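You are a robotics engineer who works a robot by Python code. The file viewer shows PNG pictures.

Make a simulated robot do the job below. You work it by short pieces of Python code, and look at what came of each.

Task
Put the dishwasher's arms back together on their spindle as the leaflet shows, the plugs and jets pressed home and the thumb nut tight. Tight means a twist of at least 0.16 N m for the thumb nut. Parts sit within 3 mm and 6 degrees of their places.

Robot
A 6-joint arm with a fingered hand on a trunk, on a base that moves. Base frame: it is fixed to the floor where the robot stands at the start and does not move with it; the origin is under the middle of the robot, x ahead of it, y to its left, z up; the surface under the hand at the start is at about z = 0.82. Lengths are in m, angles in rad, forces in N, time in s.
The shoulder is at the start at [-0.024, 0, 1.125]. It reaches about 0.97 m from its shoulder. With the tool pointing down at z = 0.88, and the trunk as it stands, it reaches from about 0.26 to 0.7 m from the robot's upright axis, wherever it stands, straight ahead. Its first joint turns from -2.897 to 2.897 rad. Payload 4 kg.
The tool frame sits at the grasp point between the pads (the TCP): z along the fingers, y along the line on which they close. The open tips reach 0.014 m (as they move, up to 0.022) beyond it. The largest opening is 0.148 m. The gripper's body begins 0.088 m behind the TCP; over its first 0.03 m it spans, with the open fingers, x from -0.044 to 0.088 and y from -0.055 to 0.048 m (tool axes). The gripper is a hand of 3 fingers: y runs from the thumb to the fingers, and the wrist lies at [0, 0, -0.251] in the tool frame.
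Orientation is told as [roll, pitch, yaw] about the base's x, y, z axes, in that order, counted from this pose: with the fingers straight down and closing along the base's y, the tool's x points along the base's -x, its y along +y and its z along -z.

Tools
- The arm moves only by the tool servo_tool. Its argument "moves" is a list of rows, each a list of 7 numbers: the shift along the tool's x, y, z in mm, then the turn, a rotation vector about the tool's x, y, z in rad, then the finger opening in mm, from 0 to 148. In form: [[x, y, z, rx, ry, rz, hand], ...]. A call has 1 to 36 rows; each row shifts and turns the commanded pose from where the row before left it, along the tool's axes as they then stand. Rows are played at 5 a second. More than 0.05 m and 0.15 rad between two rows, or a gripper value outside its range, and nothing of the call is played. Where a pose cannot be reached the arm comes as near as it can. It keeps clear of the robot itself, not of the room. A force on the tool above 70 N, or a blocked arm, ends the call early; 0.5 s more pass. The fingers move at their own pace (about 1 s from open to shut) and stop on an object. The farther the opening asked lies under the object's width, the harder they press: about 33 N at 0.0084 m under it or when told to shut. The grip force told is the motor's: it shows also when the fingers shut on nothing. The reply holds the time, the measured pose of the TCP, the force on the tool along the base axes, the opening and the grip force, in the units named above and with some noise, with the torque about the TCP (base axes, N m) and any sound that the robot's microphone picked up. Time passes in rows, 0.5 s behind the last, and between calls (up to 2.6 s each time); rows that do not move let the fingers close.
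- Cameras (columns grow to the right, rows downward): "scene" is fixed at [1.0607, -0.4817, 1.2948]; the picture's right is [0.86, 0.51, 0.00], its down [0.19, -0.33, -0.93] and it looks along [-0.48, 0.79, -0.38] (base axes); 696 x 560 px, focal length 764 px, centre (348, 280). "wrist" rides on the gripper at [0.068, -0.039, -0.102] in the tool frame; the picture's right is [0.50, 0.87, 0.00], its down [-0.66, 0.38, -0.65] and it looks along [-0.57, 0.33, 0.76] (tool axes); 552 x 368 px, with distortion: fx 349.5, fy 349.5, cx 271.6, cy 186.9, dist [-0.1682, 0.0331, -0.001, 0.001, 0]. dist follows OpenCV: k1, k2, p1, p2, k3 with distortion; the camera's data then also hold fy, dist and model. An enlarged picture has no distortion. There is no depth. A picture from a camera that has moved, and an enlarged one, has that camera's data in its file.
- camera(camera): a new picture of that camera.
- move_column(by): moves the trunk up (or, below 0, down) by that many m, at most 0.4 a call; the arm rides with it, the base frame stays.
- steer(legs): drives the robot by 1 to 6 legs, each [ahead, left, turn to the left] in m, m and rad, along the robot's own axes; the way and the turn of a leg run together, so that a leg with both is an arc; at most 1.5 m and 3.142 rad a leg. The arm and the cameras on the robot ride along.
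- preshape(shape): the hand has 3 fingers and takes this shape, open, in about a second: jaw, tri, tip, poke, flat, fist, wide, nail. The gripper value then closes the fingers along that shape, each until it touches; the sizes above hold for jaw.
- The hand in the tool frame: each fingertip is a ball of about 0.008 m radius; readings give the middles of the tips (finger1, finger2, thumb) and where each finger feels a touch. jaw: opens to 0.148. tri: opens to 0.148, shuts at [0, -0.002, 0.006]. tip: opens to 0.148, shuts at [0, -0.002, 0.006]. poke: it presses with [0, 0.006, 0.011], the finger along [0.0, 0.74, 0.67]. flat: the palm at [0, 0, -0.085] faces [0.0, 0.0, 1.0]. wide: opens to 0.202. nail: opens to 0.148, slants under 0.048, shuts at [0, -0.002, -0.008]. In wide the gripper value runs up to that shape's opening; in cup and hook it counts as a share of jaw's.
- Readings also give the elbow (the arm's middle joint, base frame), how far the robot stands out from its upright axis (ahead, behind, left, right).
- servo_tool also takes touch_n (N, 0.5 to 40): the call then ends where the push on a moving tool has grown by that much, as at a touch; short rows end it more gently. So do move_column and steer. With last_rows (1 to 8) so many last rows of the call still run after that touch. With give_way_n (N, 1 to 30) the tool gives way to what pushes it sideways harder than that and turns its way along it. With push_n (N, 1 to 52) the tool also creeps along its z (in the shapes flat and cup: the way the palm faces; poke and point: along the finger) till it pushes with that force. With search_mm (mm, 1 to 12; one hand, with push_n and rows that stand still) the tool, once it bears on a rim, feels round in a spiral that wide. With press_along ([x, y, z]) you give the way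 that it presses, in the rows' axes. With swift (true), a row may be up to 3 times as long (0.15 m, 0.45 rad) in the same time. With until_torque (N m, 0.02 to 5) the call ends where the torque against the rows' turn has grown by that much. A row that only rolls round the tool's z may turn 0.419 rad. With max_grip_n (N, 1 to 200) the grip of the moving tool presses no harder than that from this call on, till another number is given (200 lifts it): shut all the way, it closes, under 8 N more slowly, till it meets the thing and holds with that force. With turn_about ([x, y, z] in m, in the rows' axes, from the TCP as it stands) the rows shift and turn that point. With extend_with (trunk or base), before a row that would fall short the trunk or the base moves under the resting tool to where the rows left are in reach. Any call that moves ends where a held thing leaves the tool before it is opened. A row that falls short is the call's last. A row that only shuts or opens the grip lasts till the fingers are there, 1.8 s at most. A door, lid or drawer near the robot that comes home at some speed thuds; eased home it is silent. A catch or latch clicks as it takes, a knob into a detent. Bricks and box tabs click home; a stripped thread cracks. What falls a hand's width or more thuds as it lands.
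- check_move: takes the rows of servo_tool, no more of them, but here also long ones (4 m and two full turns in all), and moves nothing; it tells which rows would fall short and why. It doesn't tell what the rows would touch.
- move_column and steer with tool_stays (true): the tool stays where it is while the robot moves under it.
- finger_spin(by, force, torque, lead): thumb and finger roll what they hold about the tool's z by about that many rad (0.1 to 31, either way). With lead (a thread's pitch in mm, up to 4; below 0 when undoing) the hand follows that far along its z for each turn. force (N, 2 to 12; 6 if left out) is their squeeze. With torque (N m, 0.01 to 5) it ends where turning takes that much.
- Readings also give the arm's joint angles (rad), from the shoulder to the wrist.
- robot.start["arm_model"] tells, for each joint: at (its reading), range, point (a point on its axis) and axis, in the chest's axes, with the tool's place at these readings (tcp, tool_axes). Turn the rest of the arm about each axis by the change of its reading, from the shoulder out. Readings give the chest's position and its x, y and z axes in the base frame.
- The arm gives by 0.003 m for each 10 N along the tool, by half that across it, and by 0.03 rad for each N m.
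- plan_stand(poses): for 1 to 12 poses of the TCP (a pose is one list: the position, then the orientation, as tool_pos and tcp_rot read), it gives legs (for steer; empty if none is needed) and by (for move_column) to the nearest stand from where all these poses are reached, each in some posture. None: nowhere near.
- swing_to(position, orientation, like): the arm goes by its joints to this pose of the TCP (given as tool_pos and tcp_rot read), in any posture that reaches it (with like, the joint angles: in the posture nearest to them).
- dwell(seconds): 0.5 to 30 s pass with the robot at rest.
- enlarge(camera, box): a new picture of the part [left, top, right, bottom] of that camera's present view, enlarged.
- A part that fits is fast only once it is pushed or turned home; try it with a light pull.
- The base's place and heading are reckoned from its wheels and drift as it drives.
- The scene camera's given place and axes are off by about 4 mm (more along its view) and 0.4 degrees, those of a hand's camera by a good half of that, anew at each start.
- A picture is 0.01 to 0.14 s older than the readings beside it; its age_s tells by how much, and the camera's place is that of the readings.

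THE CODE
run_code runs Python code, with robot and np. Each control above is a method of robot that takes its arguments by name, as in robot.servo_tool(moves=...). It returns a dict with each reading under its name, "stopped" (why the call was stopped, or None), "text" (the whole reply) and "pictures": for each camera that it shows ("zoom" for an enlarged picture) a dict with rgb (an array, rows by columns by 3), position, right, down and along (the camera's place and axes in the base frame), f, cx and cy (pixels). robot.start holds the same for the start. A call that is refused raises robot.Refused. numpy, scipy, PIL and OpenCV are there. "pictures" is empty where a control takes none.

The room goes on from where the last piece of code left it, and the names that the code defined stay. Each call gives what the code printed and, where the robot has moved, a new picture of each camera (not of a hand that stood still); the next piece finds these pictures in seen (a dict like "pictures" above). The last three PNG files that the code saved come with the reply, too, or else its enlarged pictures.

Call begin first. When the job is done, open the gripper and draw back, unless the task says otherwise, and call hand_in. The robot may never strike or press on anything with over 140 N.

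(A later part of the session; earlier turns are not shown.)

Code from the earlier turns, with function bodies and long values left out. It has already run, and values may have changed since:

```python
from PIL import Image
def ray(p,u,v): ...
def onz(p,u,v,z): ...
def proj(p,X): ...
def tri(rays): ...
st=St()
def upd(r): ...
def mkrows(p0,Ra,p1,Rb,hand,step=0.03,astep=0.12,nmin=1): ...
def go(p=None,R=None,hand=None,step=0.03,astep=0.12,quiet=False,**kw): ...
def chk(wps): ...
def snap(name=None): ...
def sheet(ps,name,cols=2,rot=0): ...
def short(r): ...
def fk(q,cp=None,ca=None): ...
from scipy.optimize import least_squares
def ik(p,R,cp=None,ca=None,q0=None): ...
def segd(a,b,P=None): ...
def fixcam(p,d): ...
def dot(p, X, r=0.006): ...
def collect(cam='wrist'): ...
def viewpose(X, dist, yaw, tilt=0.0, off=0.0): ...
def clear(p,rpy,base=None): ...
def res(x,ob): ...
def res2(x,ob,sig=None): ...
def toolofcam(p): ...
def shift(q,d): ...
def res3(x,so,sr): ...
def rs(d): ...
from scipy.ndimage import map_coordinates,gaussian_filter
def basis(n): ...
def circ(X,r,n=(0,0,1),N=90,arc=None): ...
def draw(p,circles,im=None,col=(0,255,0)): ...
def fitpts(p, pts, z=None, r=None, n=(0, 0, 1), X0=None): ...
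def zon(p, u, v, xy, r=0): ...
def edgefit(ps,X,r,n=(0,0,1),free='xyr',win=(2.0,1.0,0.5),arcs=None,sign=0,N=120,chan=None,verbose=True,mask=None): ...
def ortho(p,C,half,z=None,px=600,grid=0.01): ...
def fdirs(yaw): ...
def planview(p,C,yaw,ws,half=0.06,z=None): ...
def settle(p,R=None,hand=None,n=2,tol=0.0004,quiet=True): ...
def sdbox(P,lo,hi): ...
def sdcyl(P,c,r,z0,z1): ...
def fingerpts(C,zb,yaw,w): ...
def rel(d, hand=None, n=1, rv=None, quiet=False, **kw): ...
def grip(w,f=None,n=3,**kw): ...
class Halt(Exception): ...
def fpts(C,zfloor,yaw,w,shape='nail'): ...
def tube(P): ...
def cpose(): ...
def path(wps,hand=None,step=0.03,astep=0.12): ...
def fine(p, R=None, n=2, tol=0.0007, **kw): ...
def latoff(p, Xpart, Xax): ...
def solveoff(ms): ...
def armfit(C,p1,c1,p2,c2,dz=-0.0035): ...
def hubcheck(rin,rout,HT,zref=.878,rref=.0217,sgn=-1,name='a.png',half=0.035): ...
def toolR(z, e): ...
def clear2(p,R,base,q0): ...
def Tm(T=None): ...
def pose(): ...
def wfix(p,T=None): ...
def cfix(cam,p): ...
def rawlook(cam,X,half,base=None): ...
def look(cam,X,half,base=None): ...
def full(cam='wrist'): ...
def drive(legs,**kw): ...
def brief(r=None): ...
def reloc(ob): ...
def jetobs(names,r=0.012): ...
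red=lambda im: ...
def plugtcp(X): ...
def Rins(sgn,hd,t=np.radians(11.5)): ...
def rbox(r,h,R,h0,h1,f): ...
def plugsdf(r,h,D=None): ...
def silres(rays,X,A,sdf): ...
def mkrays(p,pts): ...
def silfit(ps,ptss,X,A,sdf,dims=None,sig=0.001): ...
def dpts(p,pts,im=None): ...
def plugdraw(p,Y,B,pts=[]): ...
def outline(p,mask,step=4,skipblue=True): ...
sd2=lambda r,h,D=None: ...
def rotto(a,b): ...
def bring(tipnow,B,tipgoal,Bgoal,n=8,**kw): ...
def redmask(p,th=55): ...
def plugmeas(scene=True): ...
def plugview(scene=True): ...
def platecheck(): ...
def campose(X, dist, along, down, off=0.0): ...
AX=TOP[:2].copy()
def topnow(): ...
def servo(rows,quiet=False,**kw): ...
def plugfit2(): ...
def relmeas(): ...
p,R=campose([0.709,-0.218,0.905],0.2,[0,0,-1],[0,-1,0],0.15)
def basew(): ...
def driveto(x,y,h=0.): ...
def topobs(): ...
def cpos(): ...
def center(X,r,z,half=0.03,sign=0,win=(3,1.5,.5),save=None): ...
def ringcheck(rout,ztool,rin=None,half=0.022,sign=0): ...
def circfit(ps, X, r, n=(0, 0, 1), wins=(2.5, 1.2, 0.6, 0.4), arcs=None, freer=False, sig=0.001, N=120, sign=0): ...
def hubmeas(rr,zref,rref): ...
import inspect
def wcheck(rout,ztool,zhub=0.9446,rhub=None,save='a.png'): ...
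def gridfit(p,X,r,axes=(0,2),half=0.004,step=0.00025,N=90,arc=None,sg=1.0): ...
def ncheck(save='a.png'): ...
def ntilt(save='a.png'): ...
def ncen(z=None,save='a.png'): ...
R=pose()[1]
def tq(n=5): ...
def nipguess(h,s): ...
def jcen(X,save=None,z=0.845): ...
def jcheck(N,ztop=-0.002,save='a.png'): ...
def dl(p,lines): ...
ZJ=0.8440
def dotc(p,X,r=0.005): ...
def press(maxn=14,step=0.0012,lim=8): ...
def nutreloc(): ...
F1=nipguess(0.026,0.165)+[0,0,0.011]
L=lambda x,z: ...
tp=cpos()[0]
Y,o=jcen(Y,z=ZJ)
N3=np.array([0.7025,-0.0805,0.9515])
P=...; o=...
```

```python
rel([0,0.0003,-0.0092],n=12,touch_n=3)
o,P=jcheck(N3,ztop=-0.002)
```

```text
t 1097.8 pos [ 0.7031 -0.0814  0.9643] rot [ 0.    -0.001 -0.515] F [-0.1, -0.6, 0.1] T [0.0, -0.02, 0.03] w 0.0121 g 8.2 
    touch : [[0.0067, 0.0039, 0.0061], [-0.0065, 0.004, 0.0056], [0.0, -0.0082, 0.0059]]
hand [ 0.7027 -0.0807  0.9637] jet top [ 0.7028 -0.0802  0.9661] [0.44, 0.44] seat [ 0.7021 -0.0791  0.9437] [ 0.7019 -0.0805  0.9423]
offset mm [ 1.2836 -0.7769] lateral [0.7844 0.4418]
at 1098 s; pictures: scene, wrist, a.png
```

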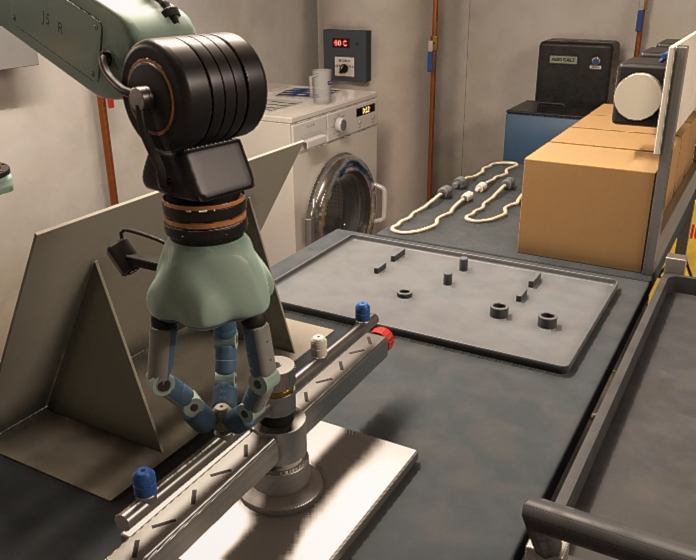

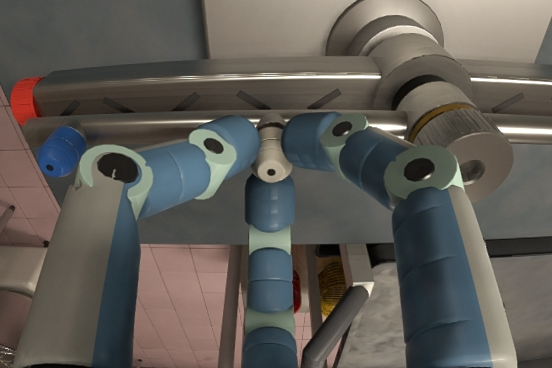

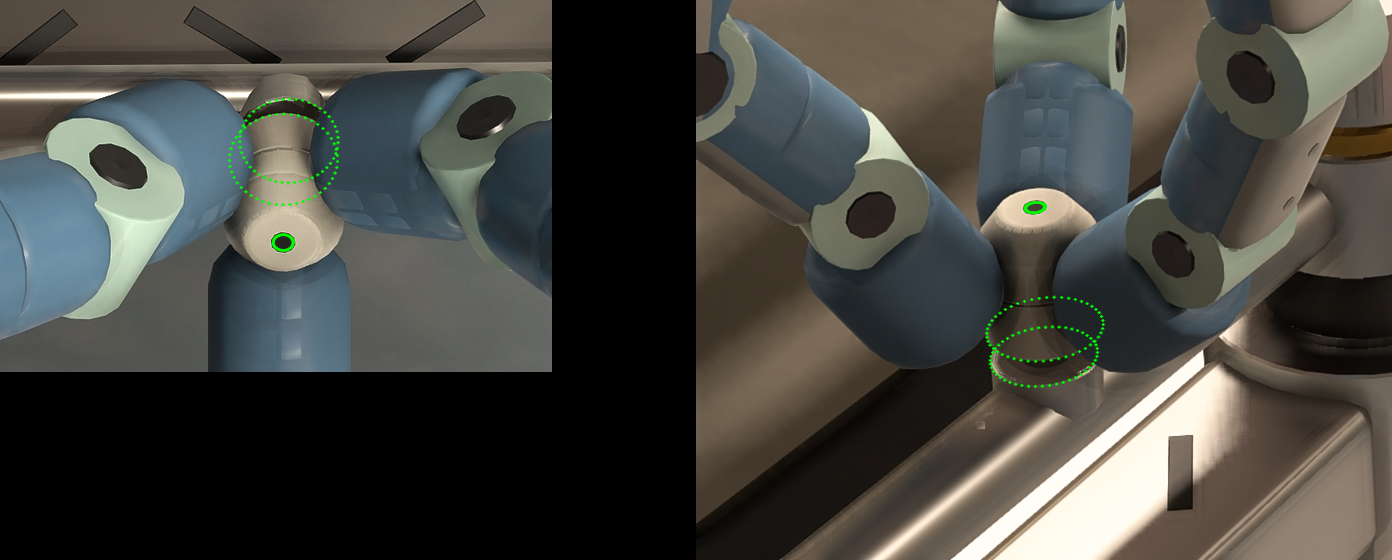

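```python
grip(0,22,n=3)
press(step=0.001)
s0=look('scene',F1,0.02);s2=look('scene',N3,0.018)
sheet([draw(s0,[(F1,.0047)]),s2],'a.png',2)
```

```text
t 1098.5 pos [ 0.7031 -0.0815  0.9644] rot [ 0.    -0.001 -0.515] F [-0.25, -0.09, -0.13] T [0.01, -0.01, 0.01] w 0.0122 g 15.1 
    touch : [[0.0065, 0.0053, 0.005], [-0.0071, 0.0036, 0.0052], [-0.0007, -0.0072, 0.0054]]
0 [ 0.7038 -0.0813  0.962 ] [-0.14, 0.42, -0.06] [0.0, -0.01, 0.01] 0.0123 15.2 None
1 [ 0.7029 -0.0822  0.9604] [-0.17, 0.22, -0.26] [0.01, 0.01, -0.01] 0.0123 15.7 None
2 [ 0.703  -0.0829  0.9608] [0.28, 0.35, -0.23] [0.0, -0.02, 0.02] 0.0123 15.7 None
3 [ 0.7022 -0.0802  0.9605] [0.11, 0.18, -0.03] [-0.01, -0.03, 0.02] 0.0123 15.1 None
4 [ 0.7012 -0.0805  0.959 ] [-0.13, 0.09, 1.03] [0.02, -0.03, 0.02] 0.0123 15.7 None
5 [ 0.7017 -0.082   0.9583] [0.41, 0.2, 1.32] [0.02, -0.02, 0.01] 0.0123 15.3 None
t 1105.2 pos [ 0.7029 -0.0804  0.9578] rot [ 0.    -0.001 -0.515] F [0.22, -0.5, 2.03] T [0.01, -0.04, 0.01] w 0.0125 g 16.7 
    touch : [[0.0075, 0.0041, 0.0045], [-0.0064, 0.0042, 0.0054], [0.0003, -0.007, 0.0047]]
    heard : snap
6 [ 0.7029 -0.0804  0.9578] [0.22, -0.5, 2.03] [0.01, -0.04, 0.01] 0.0125 16.7 snap
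at 1105 s; pictures: scene, wrist, a.png
```

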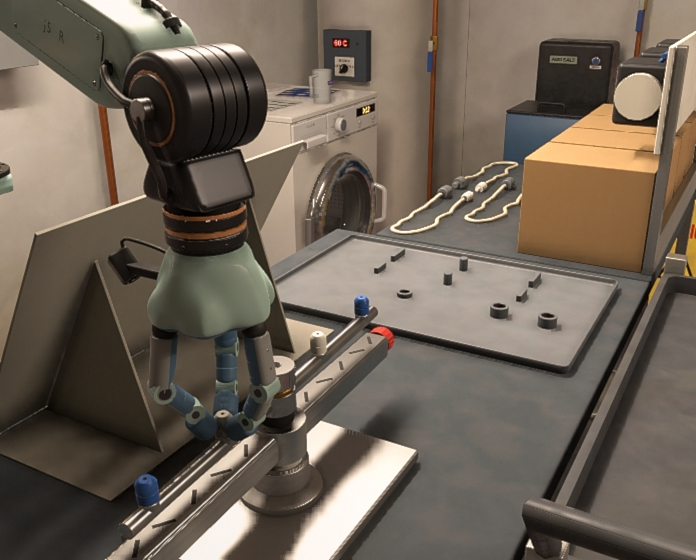

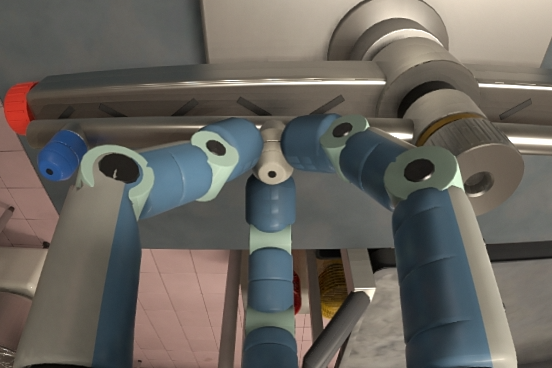

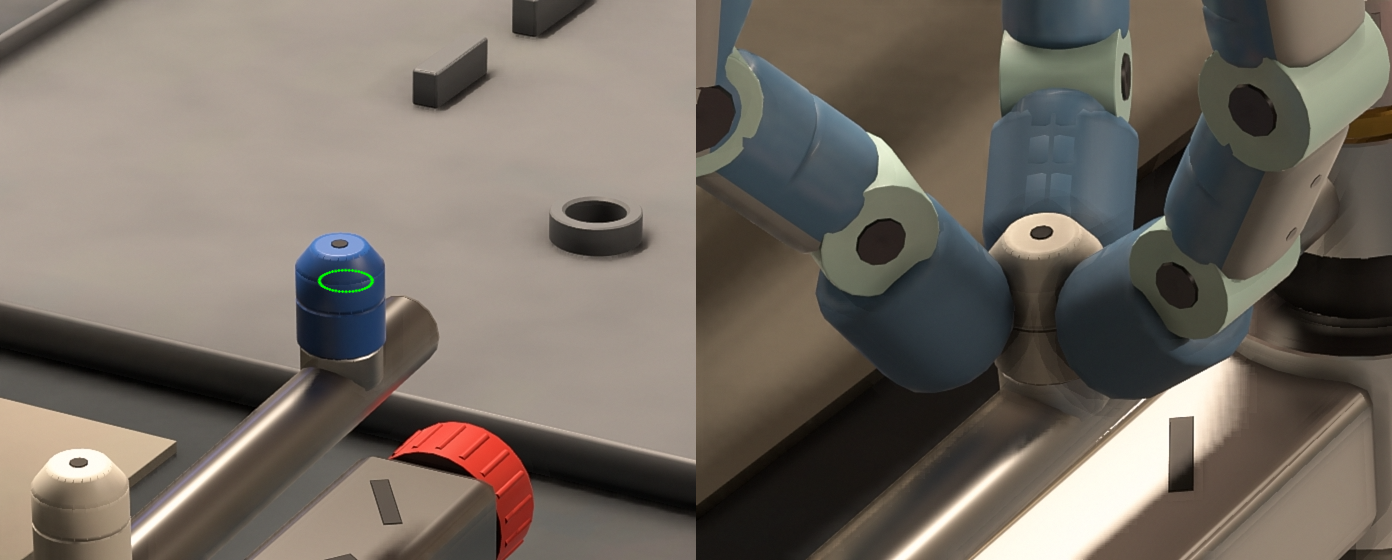

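```python
rel([0,0,0.006],n=6,touch_n=3)
s1=look('scene',F1,0.02);s2=look('scene',N3+[0,0,.006],0.018)
rel([0,0,-0.0025],n=3,touch_n=3)
grip(26,n=4)
rel([0,0,0.05],n=4)
s3=look('scene',N3+[0,0,.003],0.014);s4=look('scene',F1,0.02)
sheet([draw(s1,[(F1,.0047)]),s2,draw(s4,[(F1,.0047)]),s3],'a.png',2)
```

```text
t 1106.9 pos [ 0.7012 -0.0801  0.9633] rot [-0.002 -0.001 -0.515] F [-0.8, 1.1, -0.9] T [-0.01, 0.0, 0.0] w 0.012 g 15.6 
    touch : [[0.0079, 0.0056, 0.0052], [-0.0067, 0.0051, 0.0052], [0.0005, -0.0071, 0.0048]]
t 1107.8 pos [ 0.7018 -0.0818  0.9607] rot [ 0.    -0.001 -0.515] F [-0.2, 0.1, 0.7] T [0.03, 0.0, -0.02] w 0.0121 g 15.3 
    touch : [[0.0073, 0.0054, 0.0045], [-0.0067, 0.0034, 0.0047], [0.0001, -0.0068, 0.0052]]
t 1109.3 pos [ 0.7019 -0.0815  0.9606] rot [ 0.    -0.001 -0.515] F [-0.05, -0.19, 0.2] T [-0.02, 0.01, 0.01] w 0.0267 g 0.0 
t 1110.7 pos [ 0.7026 -0.0799  1.0115] rot [ 0.    -0.001 -0.515] F [0.0, 0.7, 0.2] T [0.0, 0.01, -0.03] w 0.0267 g 0.1
at 1111 s; pictures: scene, wrist, a.png
```

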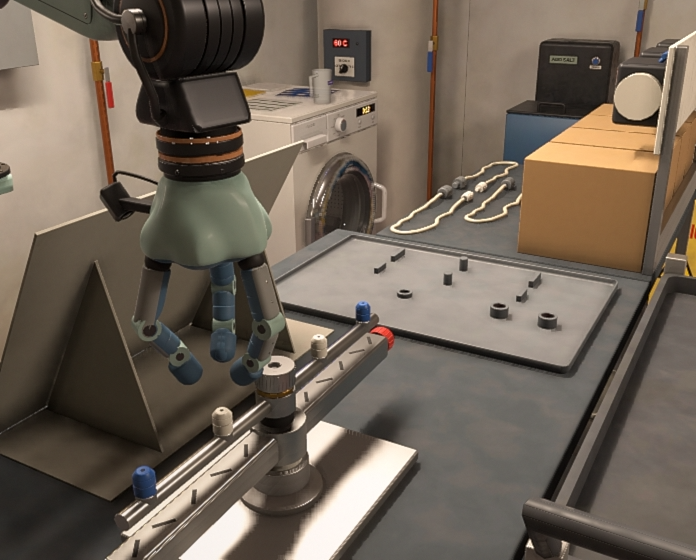

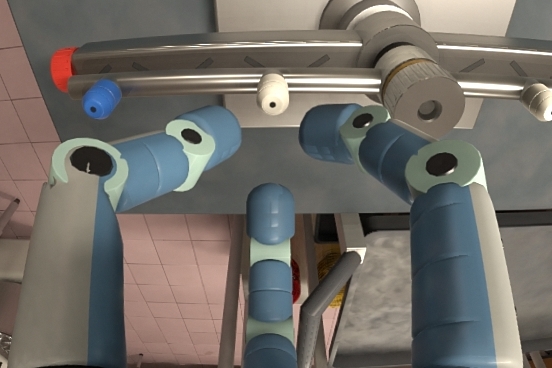

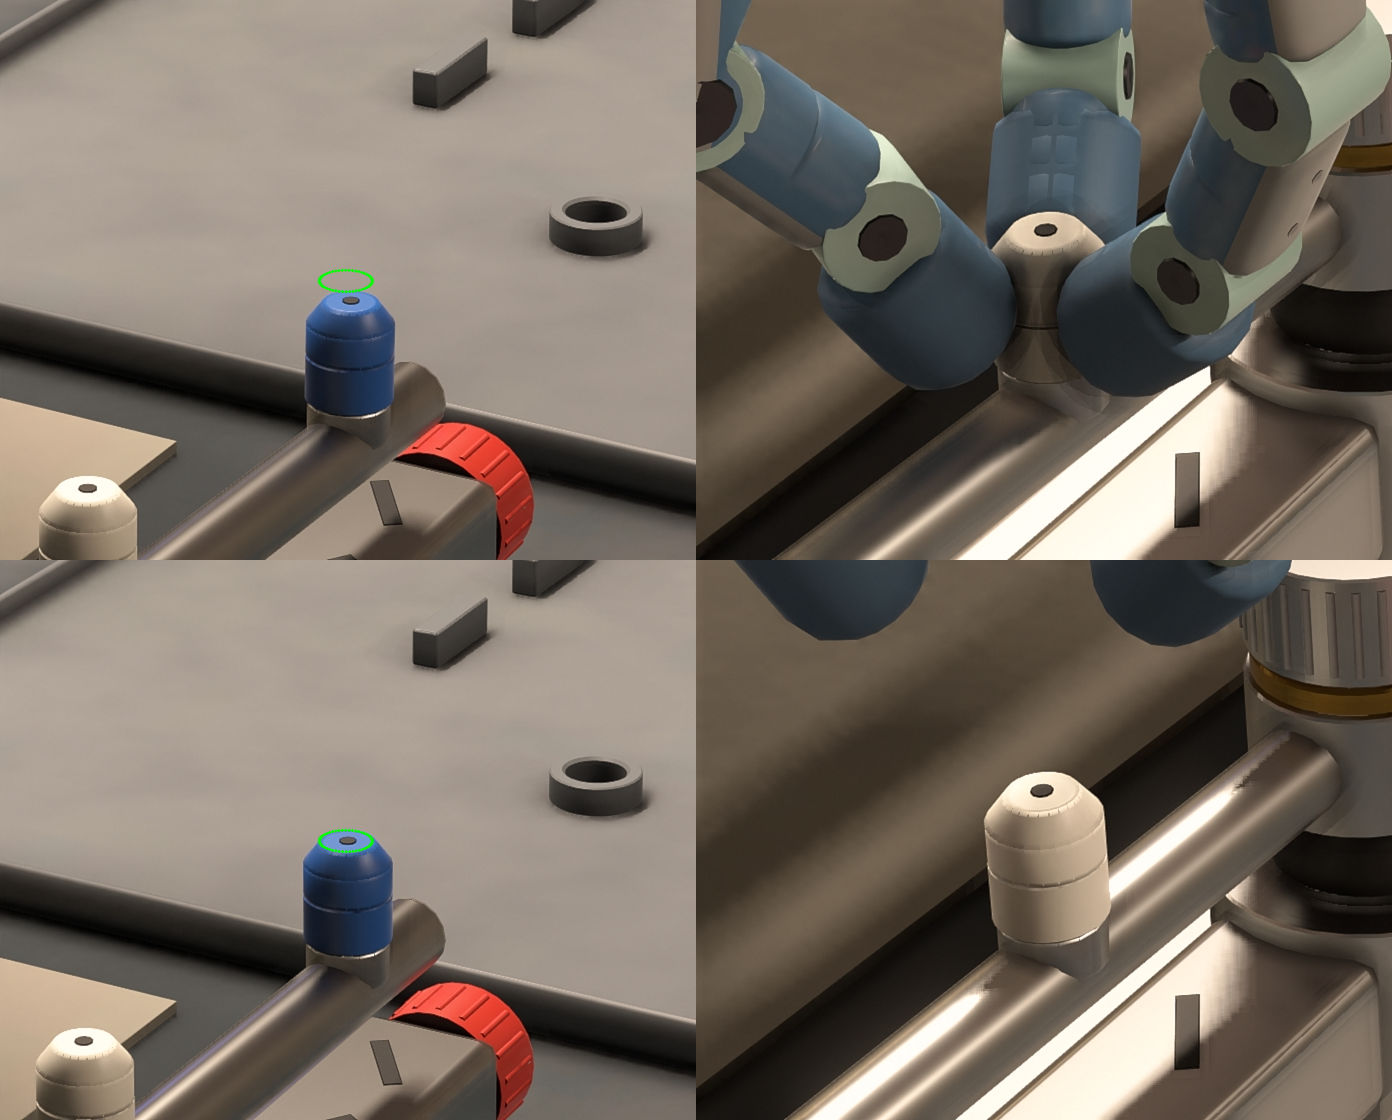

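```python
import os
print([f for f in sorted(os.listdir('.')) if not f[0].isdigit()][:80],os.getcwd())
N2=nipguess(0.023,0.075)
go([N2[0],N2[1],1.01],[0,0,-0.52],28)
Y,o=jcen(N2+[0,0,0.011],z=0.9627)
rel([o[0]-0.0007,o[1],-0.03],n=4)
Y,o=jcen(Y,z=0.9627)
rel([o[0]*.8-0.0007,o[1]*.8,-0.008],n=3,touch_n=1.5)
Y,o=jcen(Y,z=0.9627)
rel([o[0]*.7-0.0005,o[1]*.7,0.9607-(Y-o)[2]],n=8,touch_n=1.5)
Y,o=jcen(Y,'a.png',z=0.9627)
```

```text
['.link', '.mark', '.new', '.shown', 'a.png', 'b.png', 'c.png', 'now.json', 'pics', 'printed.txt', 'top.png'] /workdir/runs/start0
t 1112.1 pos [0.6981 0.0667 1.0103] rot [ 0.     0.    -0.516] F [0.5, -0.2, 0.1] T [0.01, 0.01, 0.03] w 0.0285 g 0.0 
jet [0.7007 0.0698 0.9627] hand [0.6987 0.0669 1.0102] off [  1.96   2.94 -47.53]
t 1113.4 pos [0.6995 0.0691 0.9819] rot [ 0.002  0.003 -0.513] F [-0.4, 0.9, -0.6] T [0.0, 0.02, 0.01] w 0.0285 g 0.0 
jet [0.6995 0.07   0.9627] hand [0.7005 0.0705 0.9817] off [ -1.01  -0.52 -18.97]
t 1114.5 pos [0.7    0.0707 0.9716] rot [ 0.002  0.003 -0.513] F [-0.3, 0.2, 0.3] T [-0.04, 0.0, 0.01] w 0.0285 g 0.0 
jet [0.7011 0.0683 0.9627] hand [0.7008 0.0693 0.9727] off [  0.31  -1.01 -10.03]
t 1116.6 pos [0.6994 0.0703 0.9578] rot [ 0.002  0.003 -0.513] F [0.1, 0.4, -0.4] T [0.01, 0.01, -0.01] w 0.0285 g 0.1 
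jet [0.702  0.0691 0.9627] hand [0.7013 0.069  0.9593] off [0.74 0.09 3.41]
at 1117 s; pictures: scene, wrist, a.png
```

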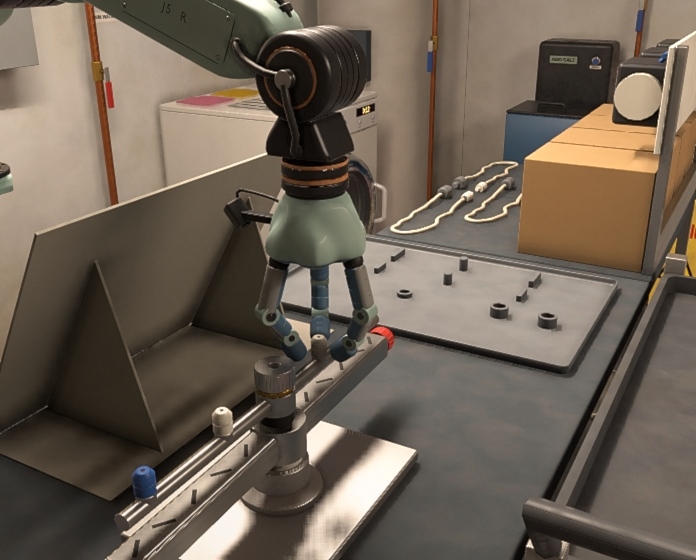

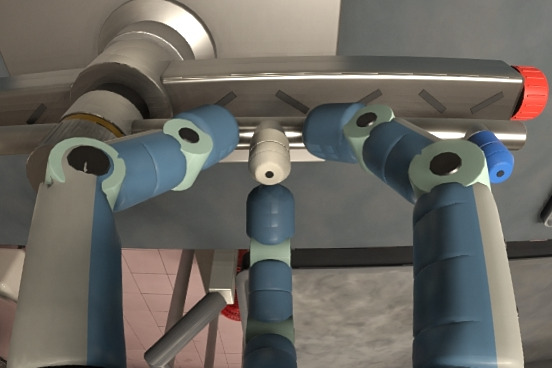

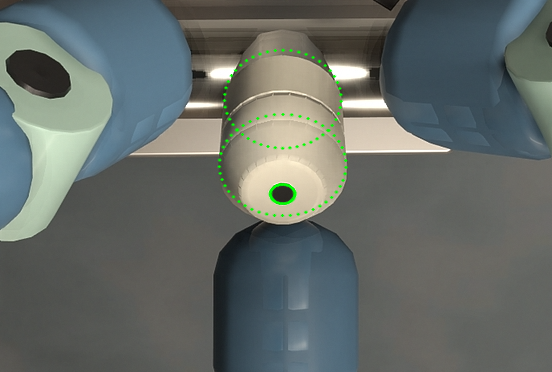

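```python
rel([0,0,0.0015],n=2,quiet=True)
F4=nipguess(0.023,-0.165)+[0,0,0.011]
grip(0,4,n=6);grip(0,10,n=2)
s0=look('scene',F4,0.02);z0=pose()[0][2]
rel([0,0,0.003],n=5,touch_n=2.5)
s1=look('scene',F4,0.02);s2=look('scene',N2+[0,0,.006],0.018)
rel([0,0,z0-pose()[0][2]],n=3,touch_n=2.5)
grip(28,n=4)
rel([0,0,0.05],n=4)
s3=look('scene',N2+[0,0,.003],0.014)
sheet([draw(s0,[(F4,.0047)]),draw(s1,[(F4,.0047)]),s2,s3],'a.png',2)
```

```text
t 1119.2 pos [0.6989 0.071  0.96  ] rot [ 0.002  0.003 -0.513] F [-0.03, -0.54, 0.16] T [0.01, -0.01, 0.01] w 0.0122 g 4.0 
    touch : [[0.0067, 0.0034, 0.0057], [-0.0057, 0.0042, 0.0056], [-0.001, -0.0086, 0.0058]]
t 1120.1 pos [0.6989 0.0711 0.9601] rot [ 0.002  0.003 -0.513] F [0.24, -0.6, 0.07] T [0.0, -0.01, -0.01] w 0.0103 g 6.9 
    touch : [[0.0065, 0.0049, 0.0061], [-0.0059, 0.0036, 0.0062], [-0.0002, -0.0079, 0.0063]]
t 1121.6 pos [0.6994 0.0694 0.963 ] rot [ 0.002  0.003 -0.513] F [0.0, -1.6, -1.1] T [-0.01, 0.01, 0.03] w 0.0112 g 8.6 STOP stopped in row 5: the force on the tool changed by as much as was asked; the commanded pose now lies on the row's line, as far along as the tool got
    touch : [[0.0074, 0.0038, 0.0055], [-0.0074, 0.0027, 0.0064], [-0.0011, -0.0083, 0.006]]
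t 1123.1 pos [0.6998 0.0697 0.9587] rot [ 0.002  0.003 -0.513] F [0.7, -0.2, 2.8] T [-0.02, 0.0, 0.02] w 0.0117 g 6.9 
    touch : [[0.0062, 0.0051, 0.0049], [-0.0064, 0.0041, 0.0066], [0.0002, -0.0082, 0.006]]
t 1124.7 pos [0.6987 0.0718 0.9586] rot [ 0.002  0.003 -0.513] F [-0.04, -0.02, 0.47] T [0.0, 0.0, 0.0] w 0.0282 g 0.0 
t 1125.9 pos [0.699  0.0696 1.0081] rot [ 0.002  0.003 -0.513] F [0.0, -0.9, -0.5] T [-0.04, -0.02, 0.01] w 0.0282 g 0.0
at 1126 s; pictures: scene, wrist, a.png
```

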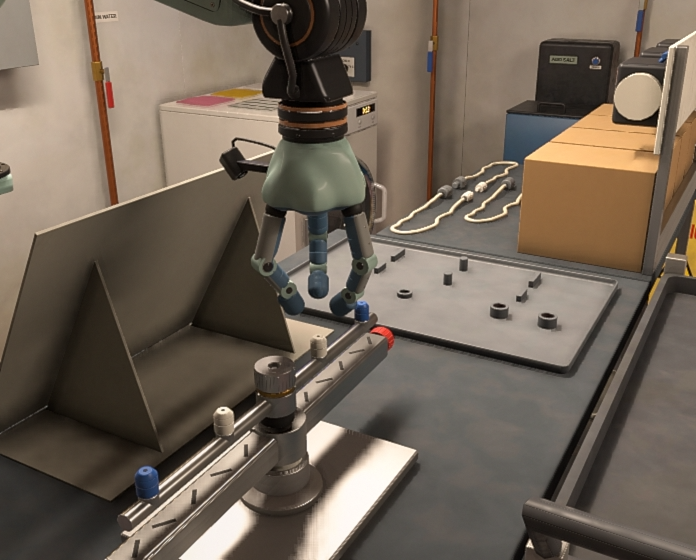

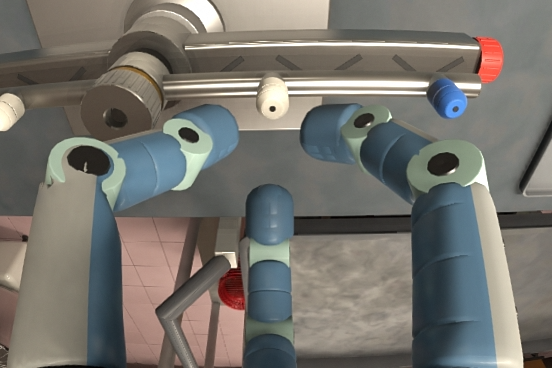

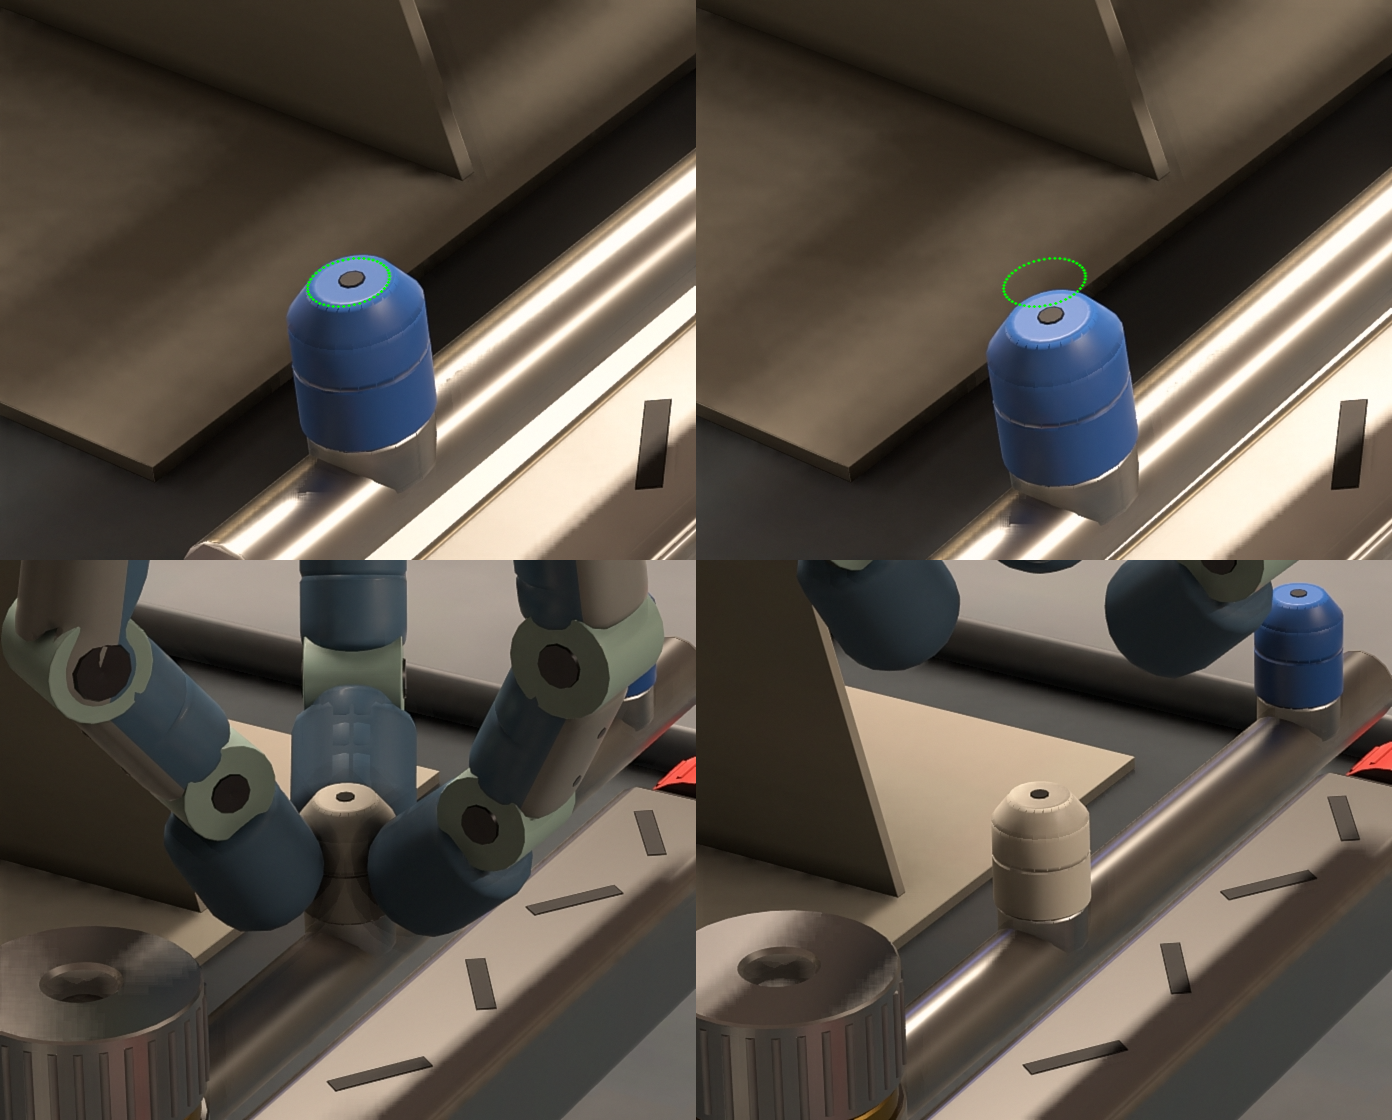

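```python
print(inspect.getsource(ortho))
clear([0.68,-0.005,1.10],[0,0,-0.52])
go([0.70,0.03,1.06],[0,0,-0.52]);go([0.68,-0.005,1.11],[0,0,-0.52],100)
w=full('wrist')
base=snap()
P=[]
for s in (0.165,0.075,-0.075,-0.165):
    G=nipguess(0.035,s)+[0,0,0.011]
    a=look('wrist',G,0.02,base);b=look('scene',G,0.014)
    X,e=tri([ray(a,*dotc(a,G,0.007)),ray(b,*dotc(b,G,0.006))]);P.append(X);print(s,X,e,onz(a,*dotc(a,G,0.007),0.9627),onz(b,*dotc(b,G,0.006),0.9627))
print('rinse heading',np.arctan2(-(P[0]-P[3])[0],(P[0]-P[3])[1]),'tilt',(P[0]-P[3])[2]/0.33)
for nm,z in (('a.png',0.9095),('b.png',0.827)):
    im=ortho(w,[AX[0],AX[1],z],0.23,z=z,px=1100,grid=0.02)
    Image.fromarray(im if isinstance(im,np.ndarray) else np.array(im)).save(nm)
```

```text
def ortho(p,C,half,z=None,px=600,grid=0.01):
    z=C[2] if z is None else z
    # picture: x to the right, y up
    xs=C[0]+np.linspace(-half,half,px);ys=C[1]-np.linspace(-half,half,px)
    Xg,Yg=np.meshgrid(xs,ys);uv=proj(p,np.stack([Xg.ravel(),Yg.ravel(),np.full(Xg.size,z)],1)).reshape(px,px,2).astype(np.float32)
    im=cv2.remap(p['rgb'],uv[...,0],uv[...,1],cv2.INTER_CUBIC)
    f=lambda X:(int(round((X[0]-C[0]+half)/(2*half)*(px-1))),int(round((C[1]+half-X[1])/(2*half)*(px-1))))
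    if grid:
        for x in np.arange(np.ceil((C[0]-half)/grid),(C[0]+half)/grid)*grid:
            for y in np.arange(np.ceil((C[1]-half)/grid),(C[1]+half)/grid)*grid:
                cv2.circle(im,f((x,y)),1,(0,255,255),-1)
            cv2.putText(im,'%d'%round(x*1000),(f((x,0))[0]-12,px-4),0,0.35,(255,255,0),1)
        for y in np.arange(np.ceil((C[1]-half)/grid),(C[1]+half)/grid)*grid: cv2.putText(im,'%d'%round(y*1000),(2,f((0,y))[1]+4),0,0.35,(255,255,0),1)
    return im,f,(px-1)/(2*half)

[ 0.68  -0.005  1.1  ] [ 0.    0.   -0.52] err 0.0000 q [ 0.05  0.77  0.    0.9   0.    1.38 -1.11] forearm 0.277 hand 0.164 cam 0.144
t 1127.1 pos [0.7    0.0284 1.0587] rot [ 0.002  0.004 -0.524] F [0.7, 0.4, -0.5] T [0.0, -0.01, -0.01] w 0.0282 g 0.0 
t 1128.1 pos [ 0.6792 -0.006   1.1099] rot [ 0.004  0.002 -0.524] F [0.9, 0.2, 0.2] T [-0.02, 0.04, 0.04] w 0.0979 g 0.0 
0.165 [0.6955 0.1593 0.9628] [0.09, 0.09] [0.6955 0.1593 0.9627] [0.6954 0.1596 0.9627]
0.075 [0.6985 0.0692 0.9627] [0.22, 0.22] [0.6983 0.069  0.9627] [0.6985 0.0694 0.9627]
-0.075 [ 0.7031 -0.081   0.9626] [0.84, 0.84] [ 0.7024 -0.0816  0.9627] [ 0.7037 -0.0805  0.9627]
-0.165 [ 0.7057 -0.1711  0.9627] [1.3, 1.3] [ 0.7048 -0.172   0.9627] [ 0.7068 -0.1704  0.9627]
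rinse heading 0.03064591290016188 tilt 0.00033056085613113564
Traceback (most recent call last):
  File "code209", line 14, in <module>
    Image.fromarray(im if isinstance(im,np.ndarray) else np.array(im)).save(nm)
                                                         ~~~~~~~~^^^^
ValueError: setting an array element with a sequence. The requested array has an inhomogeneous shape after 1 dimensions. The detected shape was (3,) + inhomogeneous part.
at 1128 s; pictures: scene, wrist, 1863_zoom.png, 1864_zoom.png, 1866_zoom.png
```

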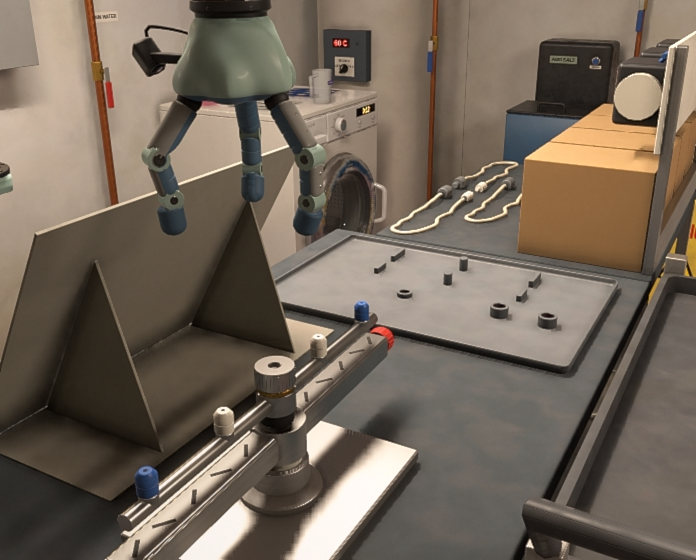

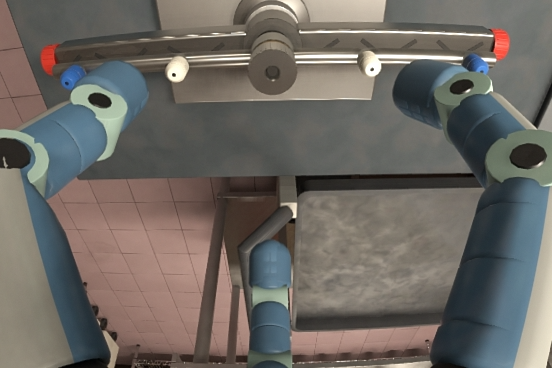

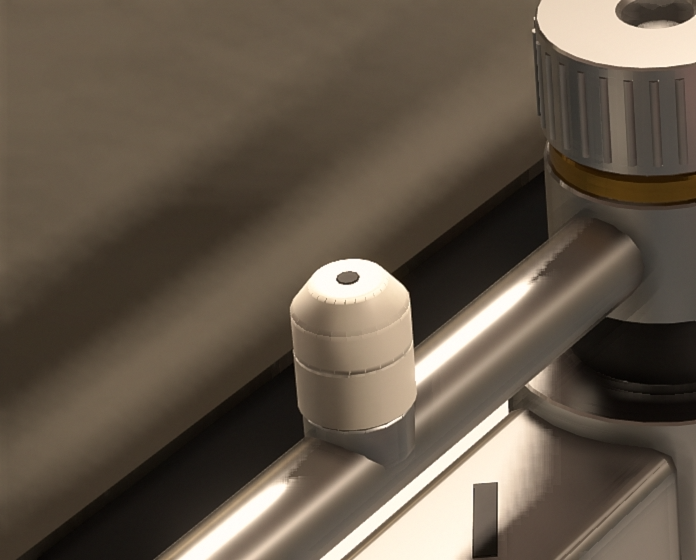

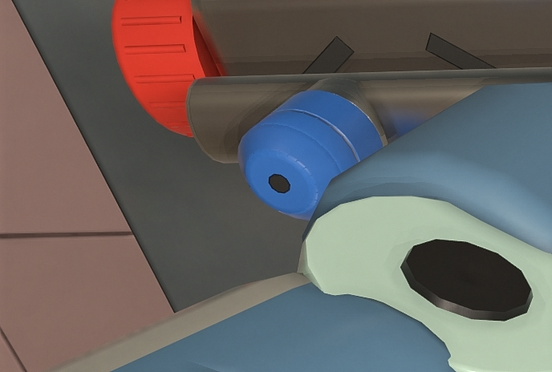

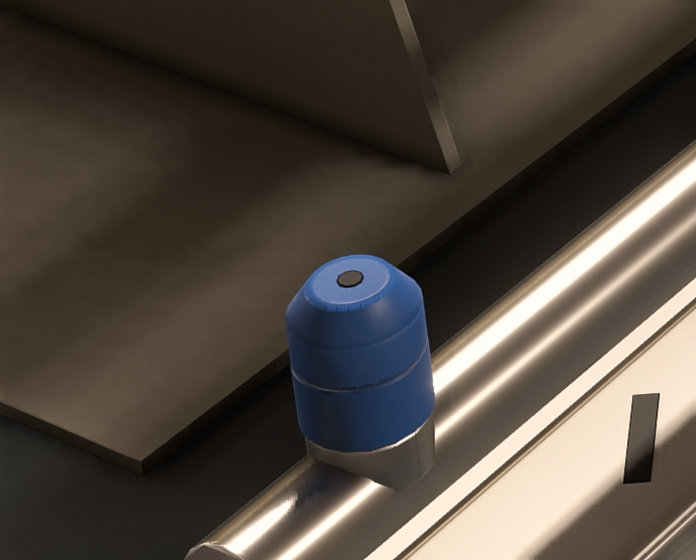

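```python
grip(30,n=5)
w=full('wrist')
def edgeline(p,z,x0,h0,ys,win=0.004):
    g=gaussian_filter(p['rgb'].astype(float).mean(2),0.7);out=[]
    for y in ys:
        xs=x0-h0*(y-AX[1])+np.linspace(-win,win,81);uv=proj(p,np.c_[xs,np.full(81,y),np.full(81,z)])
        I=map_coordinates(g,[uv[:,1],uv[:,0]],order=3);out.append(xs[np.abs(np.gradient(I)).argmax()])
    out=np.array(out);s=least_squares(lambda q:(q[0]-q[1]*(ys-AX[1])-out)*1000,[x0,h0],loss='cauchy',f_scale=0.3,x_scale=1e-3)
    print('z',z,'x %.4f heading %.4f'%tuple(s.x),'inl',int((abs(s.fun)<.5).sum()),'/',len(ys));return s.x
ims=[]
for z in (0.9095,0.827):
    im,f,k=ortho(w,[AX[0],AX[1],z],0.23,z=z,px=1300,grid=0.02)
    ims.append(np.rot90(im[:,390:910],-1))
Image.fromarray(np.vstack(ims)).save('a.png')
```

```text
t 1130.3 pos [ 0.679  -0.0063  1.1104] rot [ 0.002  0.004 -0.524] F [-0.08, -0.01, 0.12] T [-0.01, -0.01, -0.03] w 0.0293 g 0.1
at 1130 s; pictures: scene, wrist, a.png
```

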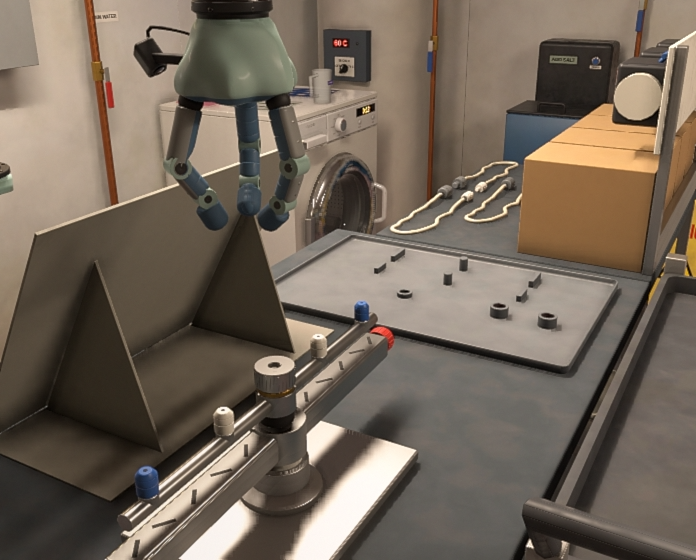

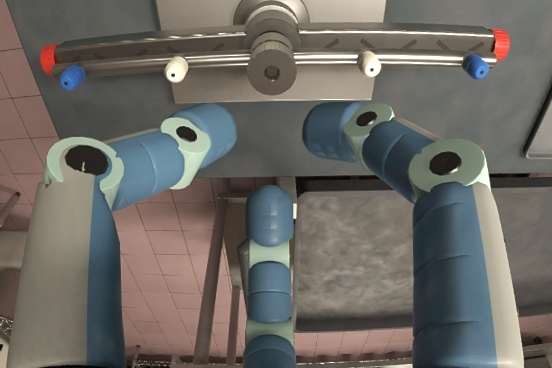

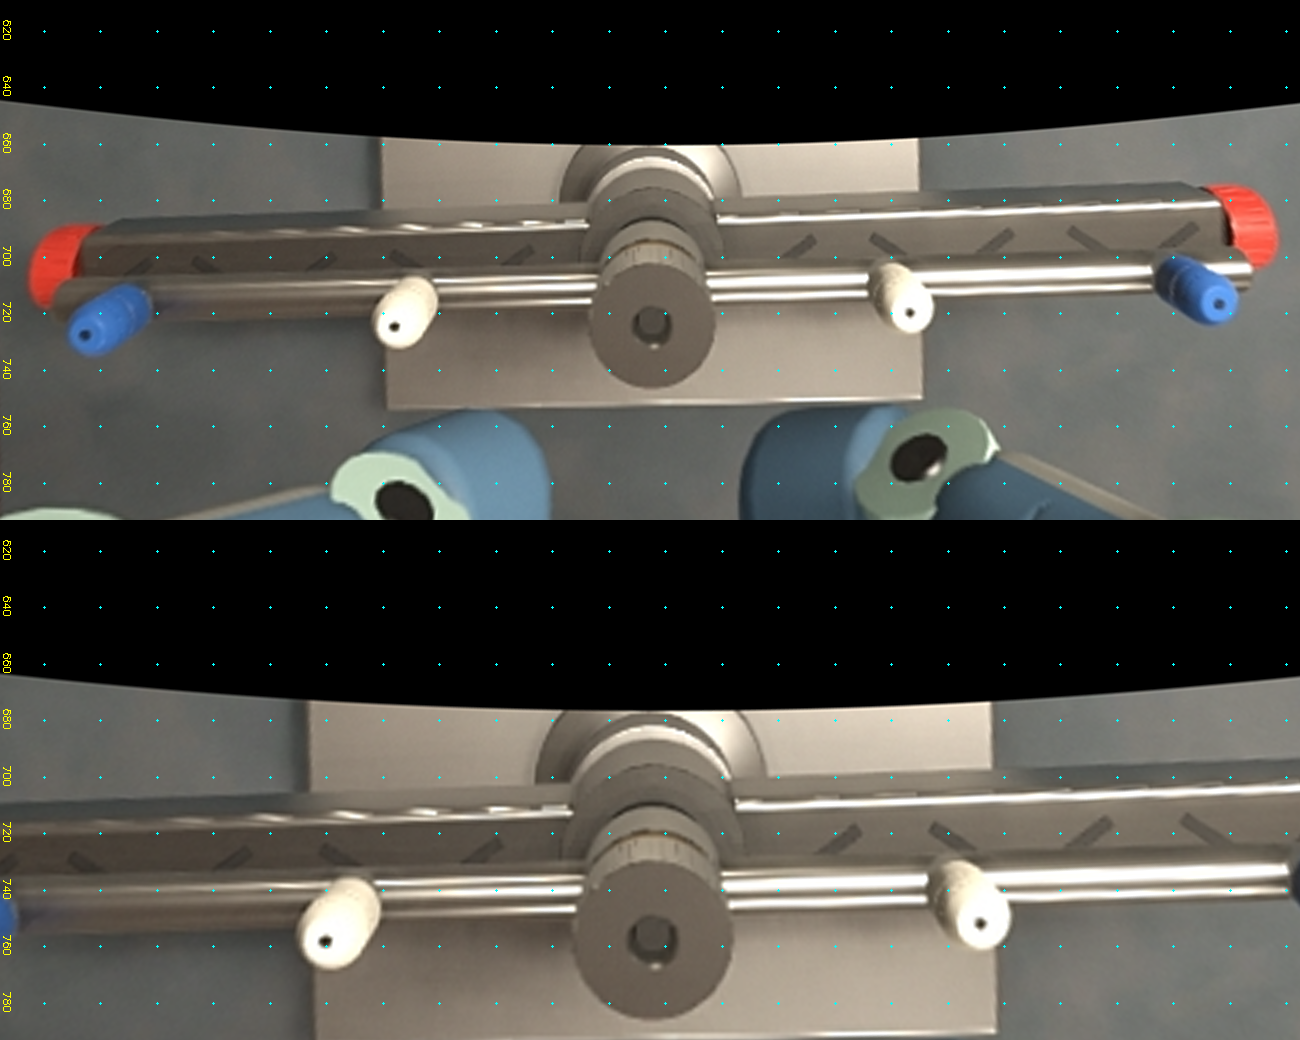

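```python
base=snap()
def edgepts(cam,z,xf,ys,win=0.003,half=0.02):
    out=[];ims=[]
    for y in ys:
        X=np.array([xf(y),y,z]);p=look(cam,X,half,base if cam=='wrist' else None)
        g=gaussian_filter(p['rgb'].astype(float).mean(2),1.0)
        xs=np.linspace(-win,win,121);I=0
        for dy in np.linspace(-0.004,0.004,9):
            uv=proj(p,np.c_[xf(y+dy)+xs,np.full(121,y+dy),np.full(121,z)]);I=I+map_coordinates(g,[uv[:,1],uv[:,0]],order=1,mode='nearest')
        x=xf(y)+xs[np.abs(np.gradient(I)).argmax()];out.append(x);ims.append(draw(p,[(np.array([x,y,z]),0.0004)]))
    out=np.array(out);k=np.polyfit(np.array(ys)-AX[1],out,1);print(cam,'x at axis %.4f heading %.4f'%(k[1],-k[0]),'res mm',((np.polyval(k,np.array(ys)-AX[1])-out)*1000).round(2));return ims
i1=edgepts('wrist',0.827,lambda y:0.7915-0.02*(y-AX[1]),[-0.115,-0.06,0.05,0.105])
i2=edgepts('wrist',0.887,lambda y:0.6865-0.035*(y-AX[1]),[-0.18,-0.13,0.12,0.17])
sheet([i1[0],i1[-1],i2[0],i2[-1]],'a.png',2)
```

```text
wrist x at axis 0.7934 heading 0.0199 res mm [-0.05  0.06  0.02 -0.03]
wrist x at axis 0.6859 heading 0.0346 res mm [-0.01  0.01  0.01 -0.01]
at 1130 s; pictures: a.png
```

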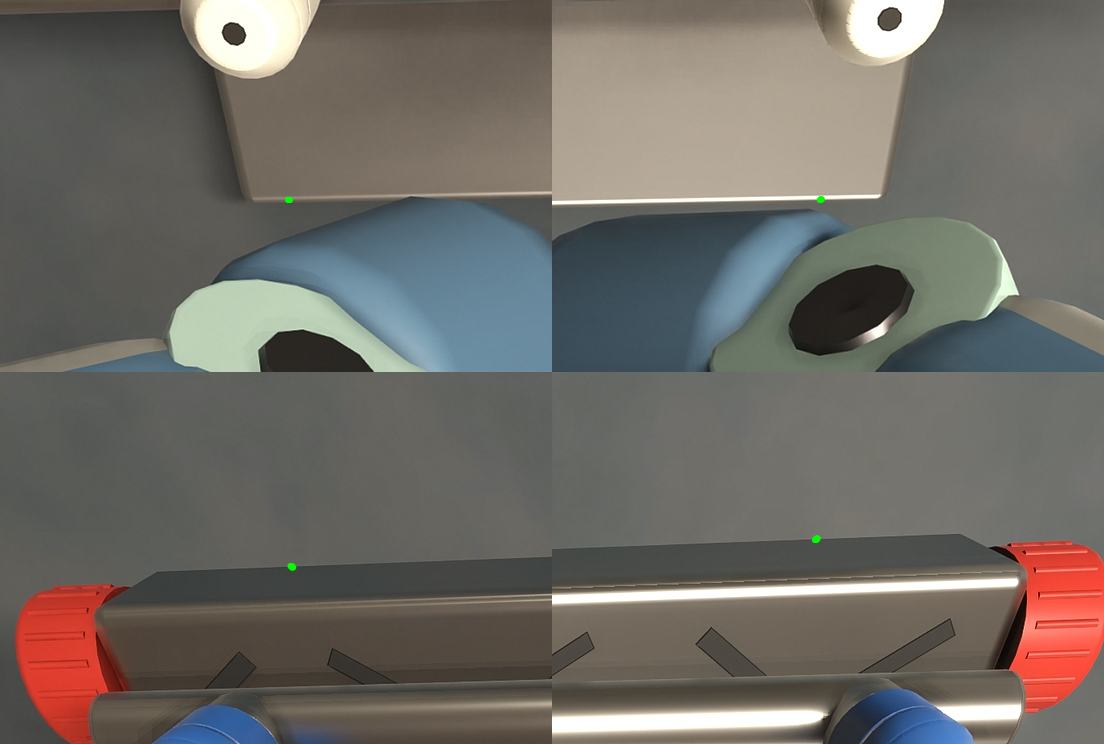

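```python
go([0.70,0.02,1.06],[0,0,-0.52],90)
driveto(0.032,0.15,0)
go([0.715,-0.005,1.04],[0,0,-0.52])
nutreloc()
clear([0.714,0.16,0.903],[0,0,-1.57]);clear([0.73,0.16,0.903],[0,0,-1.57]);clear([0.714,0.16,1.03],[0,0,-1.57])
servo(path([([0.714,0.16,1.04],[0,0,-1.57]),([0.714,0.16,0.985],[0,0,-1.57])],90,0.03,0.12))
print(st.r['fingertips'])
p,R=pose();print([(p+R@np.array(f)).round(4) for f in st.r['fingertips']])
```

```text
t 1131.8 pos [0.7012 0.0198 1.0594] rot [ 0.002  0.004 -0.524] F [-0.1, -0.2, -0.4] T [0.0, -0.04, 0.01] w 0.0902 g 0.2 
t 1133.3 pos [0.7008 0.1368 1.0585] rot [ 0.001  0.    -0.527] F [0.3, 0.6, 0.5] T [-0.05, -0.01, -0.02] w 0.0903 g 0.0 
base [0.0361, 0.1472, -0.008]
world base [0.0284 0.1498 0.0007]
t 1134.9 pos [ 0.7132 -0.002   1.0401] rot [ 0.004  0.004 -0.52 ] F [-0.7, -0.1, -0.2] T [0.0, 0.01, 0.02] w 0.0903 g 0.1 
    out of reach, approached as far as the arm can : row 5 (row 5: the arm is stretched; short by 0.007 m and 0.0 rad)
Traceback (most recent call last):
  File "code212", line 3, in <module>
    go([0.715,-0.005,1.04],[0,0,-0.52])
    ~~^^^^^^^^^^^^^^^^^^^^^^^^^^^^^^^^^
  File "code4", line 34, in go
    return servo(path([(p,R)],hand,step,astep),quiet=quiet,**kw)
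  File "code90", line 15, in servo
    if short(r) or (s and 'as much as was asked' not in s and not kw.get('search_mm') and not kw.get('until_torque')): raise Halt(s or 'short')
                                                                                                                       ^^^^^^^^^^^^^^^^^^^^^^^^
Halt: short
at 1135 s; pictures: scene, wrist
```

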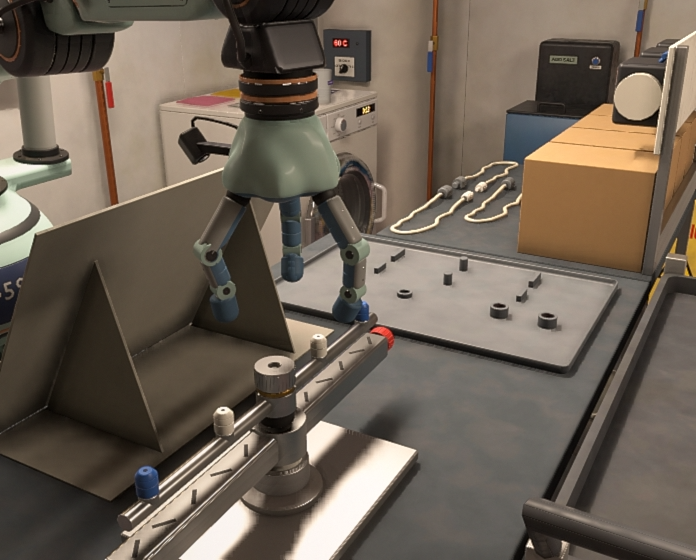

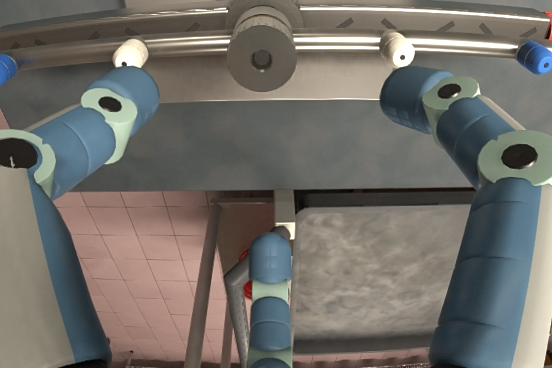

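```python
nutreloc()
clear([0.714,0.16,0.903],[0,0,-1.57]);clear([0.73,0.16,0.903],[0,0,-1.57]);clear([0.712,0.16,1.02],[0,0,-1.57])
servo(path([([0.705,0.08,1.03],[0,0,-1.0]),([0.712,0.16,1.02],[0,0,-1.57]),([0.714,0.16,0.985],[0,0,-1.57])],90,0.03,0.12))
p,R=pose();print([(p+R@np.array(f)).round(4) for f in st.r['fingertips']])
print(robot.check_move(moves=path([([0.714,0.16,0.903],[0,0,-1.57]),([0.732,0.16,0.903],[0,0,-1.57])],90,0.03,0.12))['text'])
```

```text
nut seen at [ 0.6999 -0.0068  0.9673]
T [-8.025   8.8053  8.6693] res [-0. -0.  0.]
[0.714 0.16  0.903] [ 0.    0.   -1.57] err 0.0000 q [-0.03  1.09  0.    0.86 -0.    1.11  0.02] forearm 0.132 hand 0.200 cam 0.182
[0.73  0.16  0.903] [ 0.    0.   -1.57] err 0.0000 q [-0.03  1.16  0.    0.7  -0.    1.2   0.02] forearm 0.122 hand 0.216 cam 0.196
[0.712 0.16  1.02 ] [ 0.    0.   -1.57] err 0.0000 q [-0.03  0.95  0.    0.79 -0.    1.32  0.02] forearm 0.211 hand 0.198 cam 0.165
t 1137.6 pos [0.7144 0.1617 0.985 ] rot [ 0.004 -0.001 -1.569] F [0.2, 0.4, 0.1] T [0.02, 0.04, -0.01] w 0.0903 g 0.0 
[array([0.7399, 0.2074, 0.9788]), array([0.7413, 0.1151, 0.9796]), array([0.6617, 0.1615, 0.9784])]
every row is in reach
fingertips at the last pose, as now bent (base frame): [[0.765, 0.197, 0.897], [0.764, 0.105, 0.898], [0.685, 0.151, 0.898]]
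at 1138 s; pictures: scene, wrist, top.png
```

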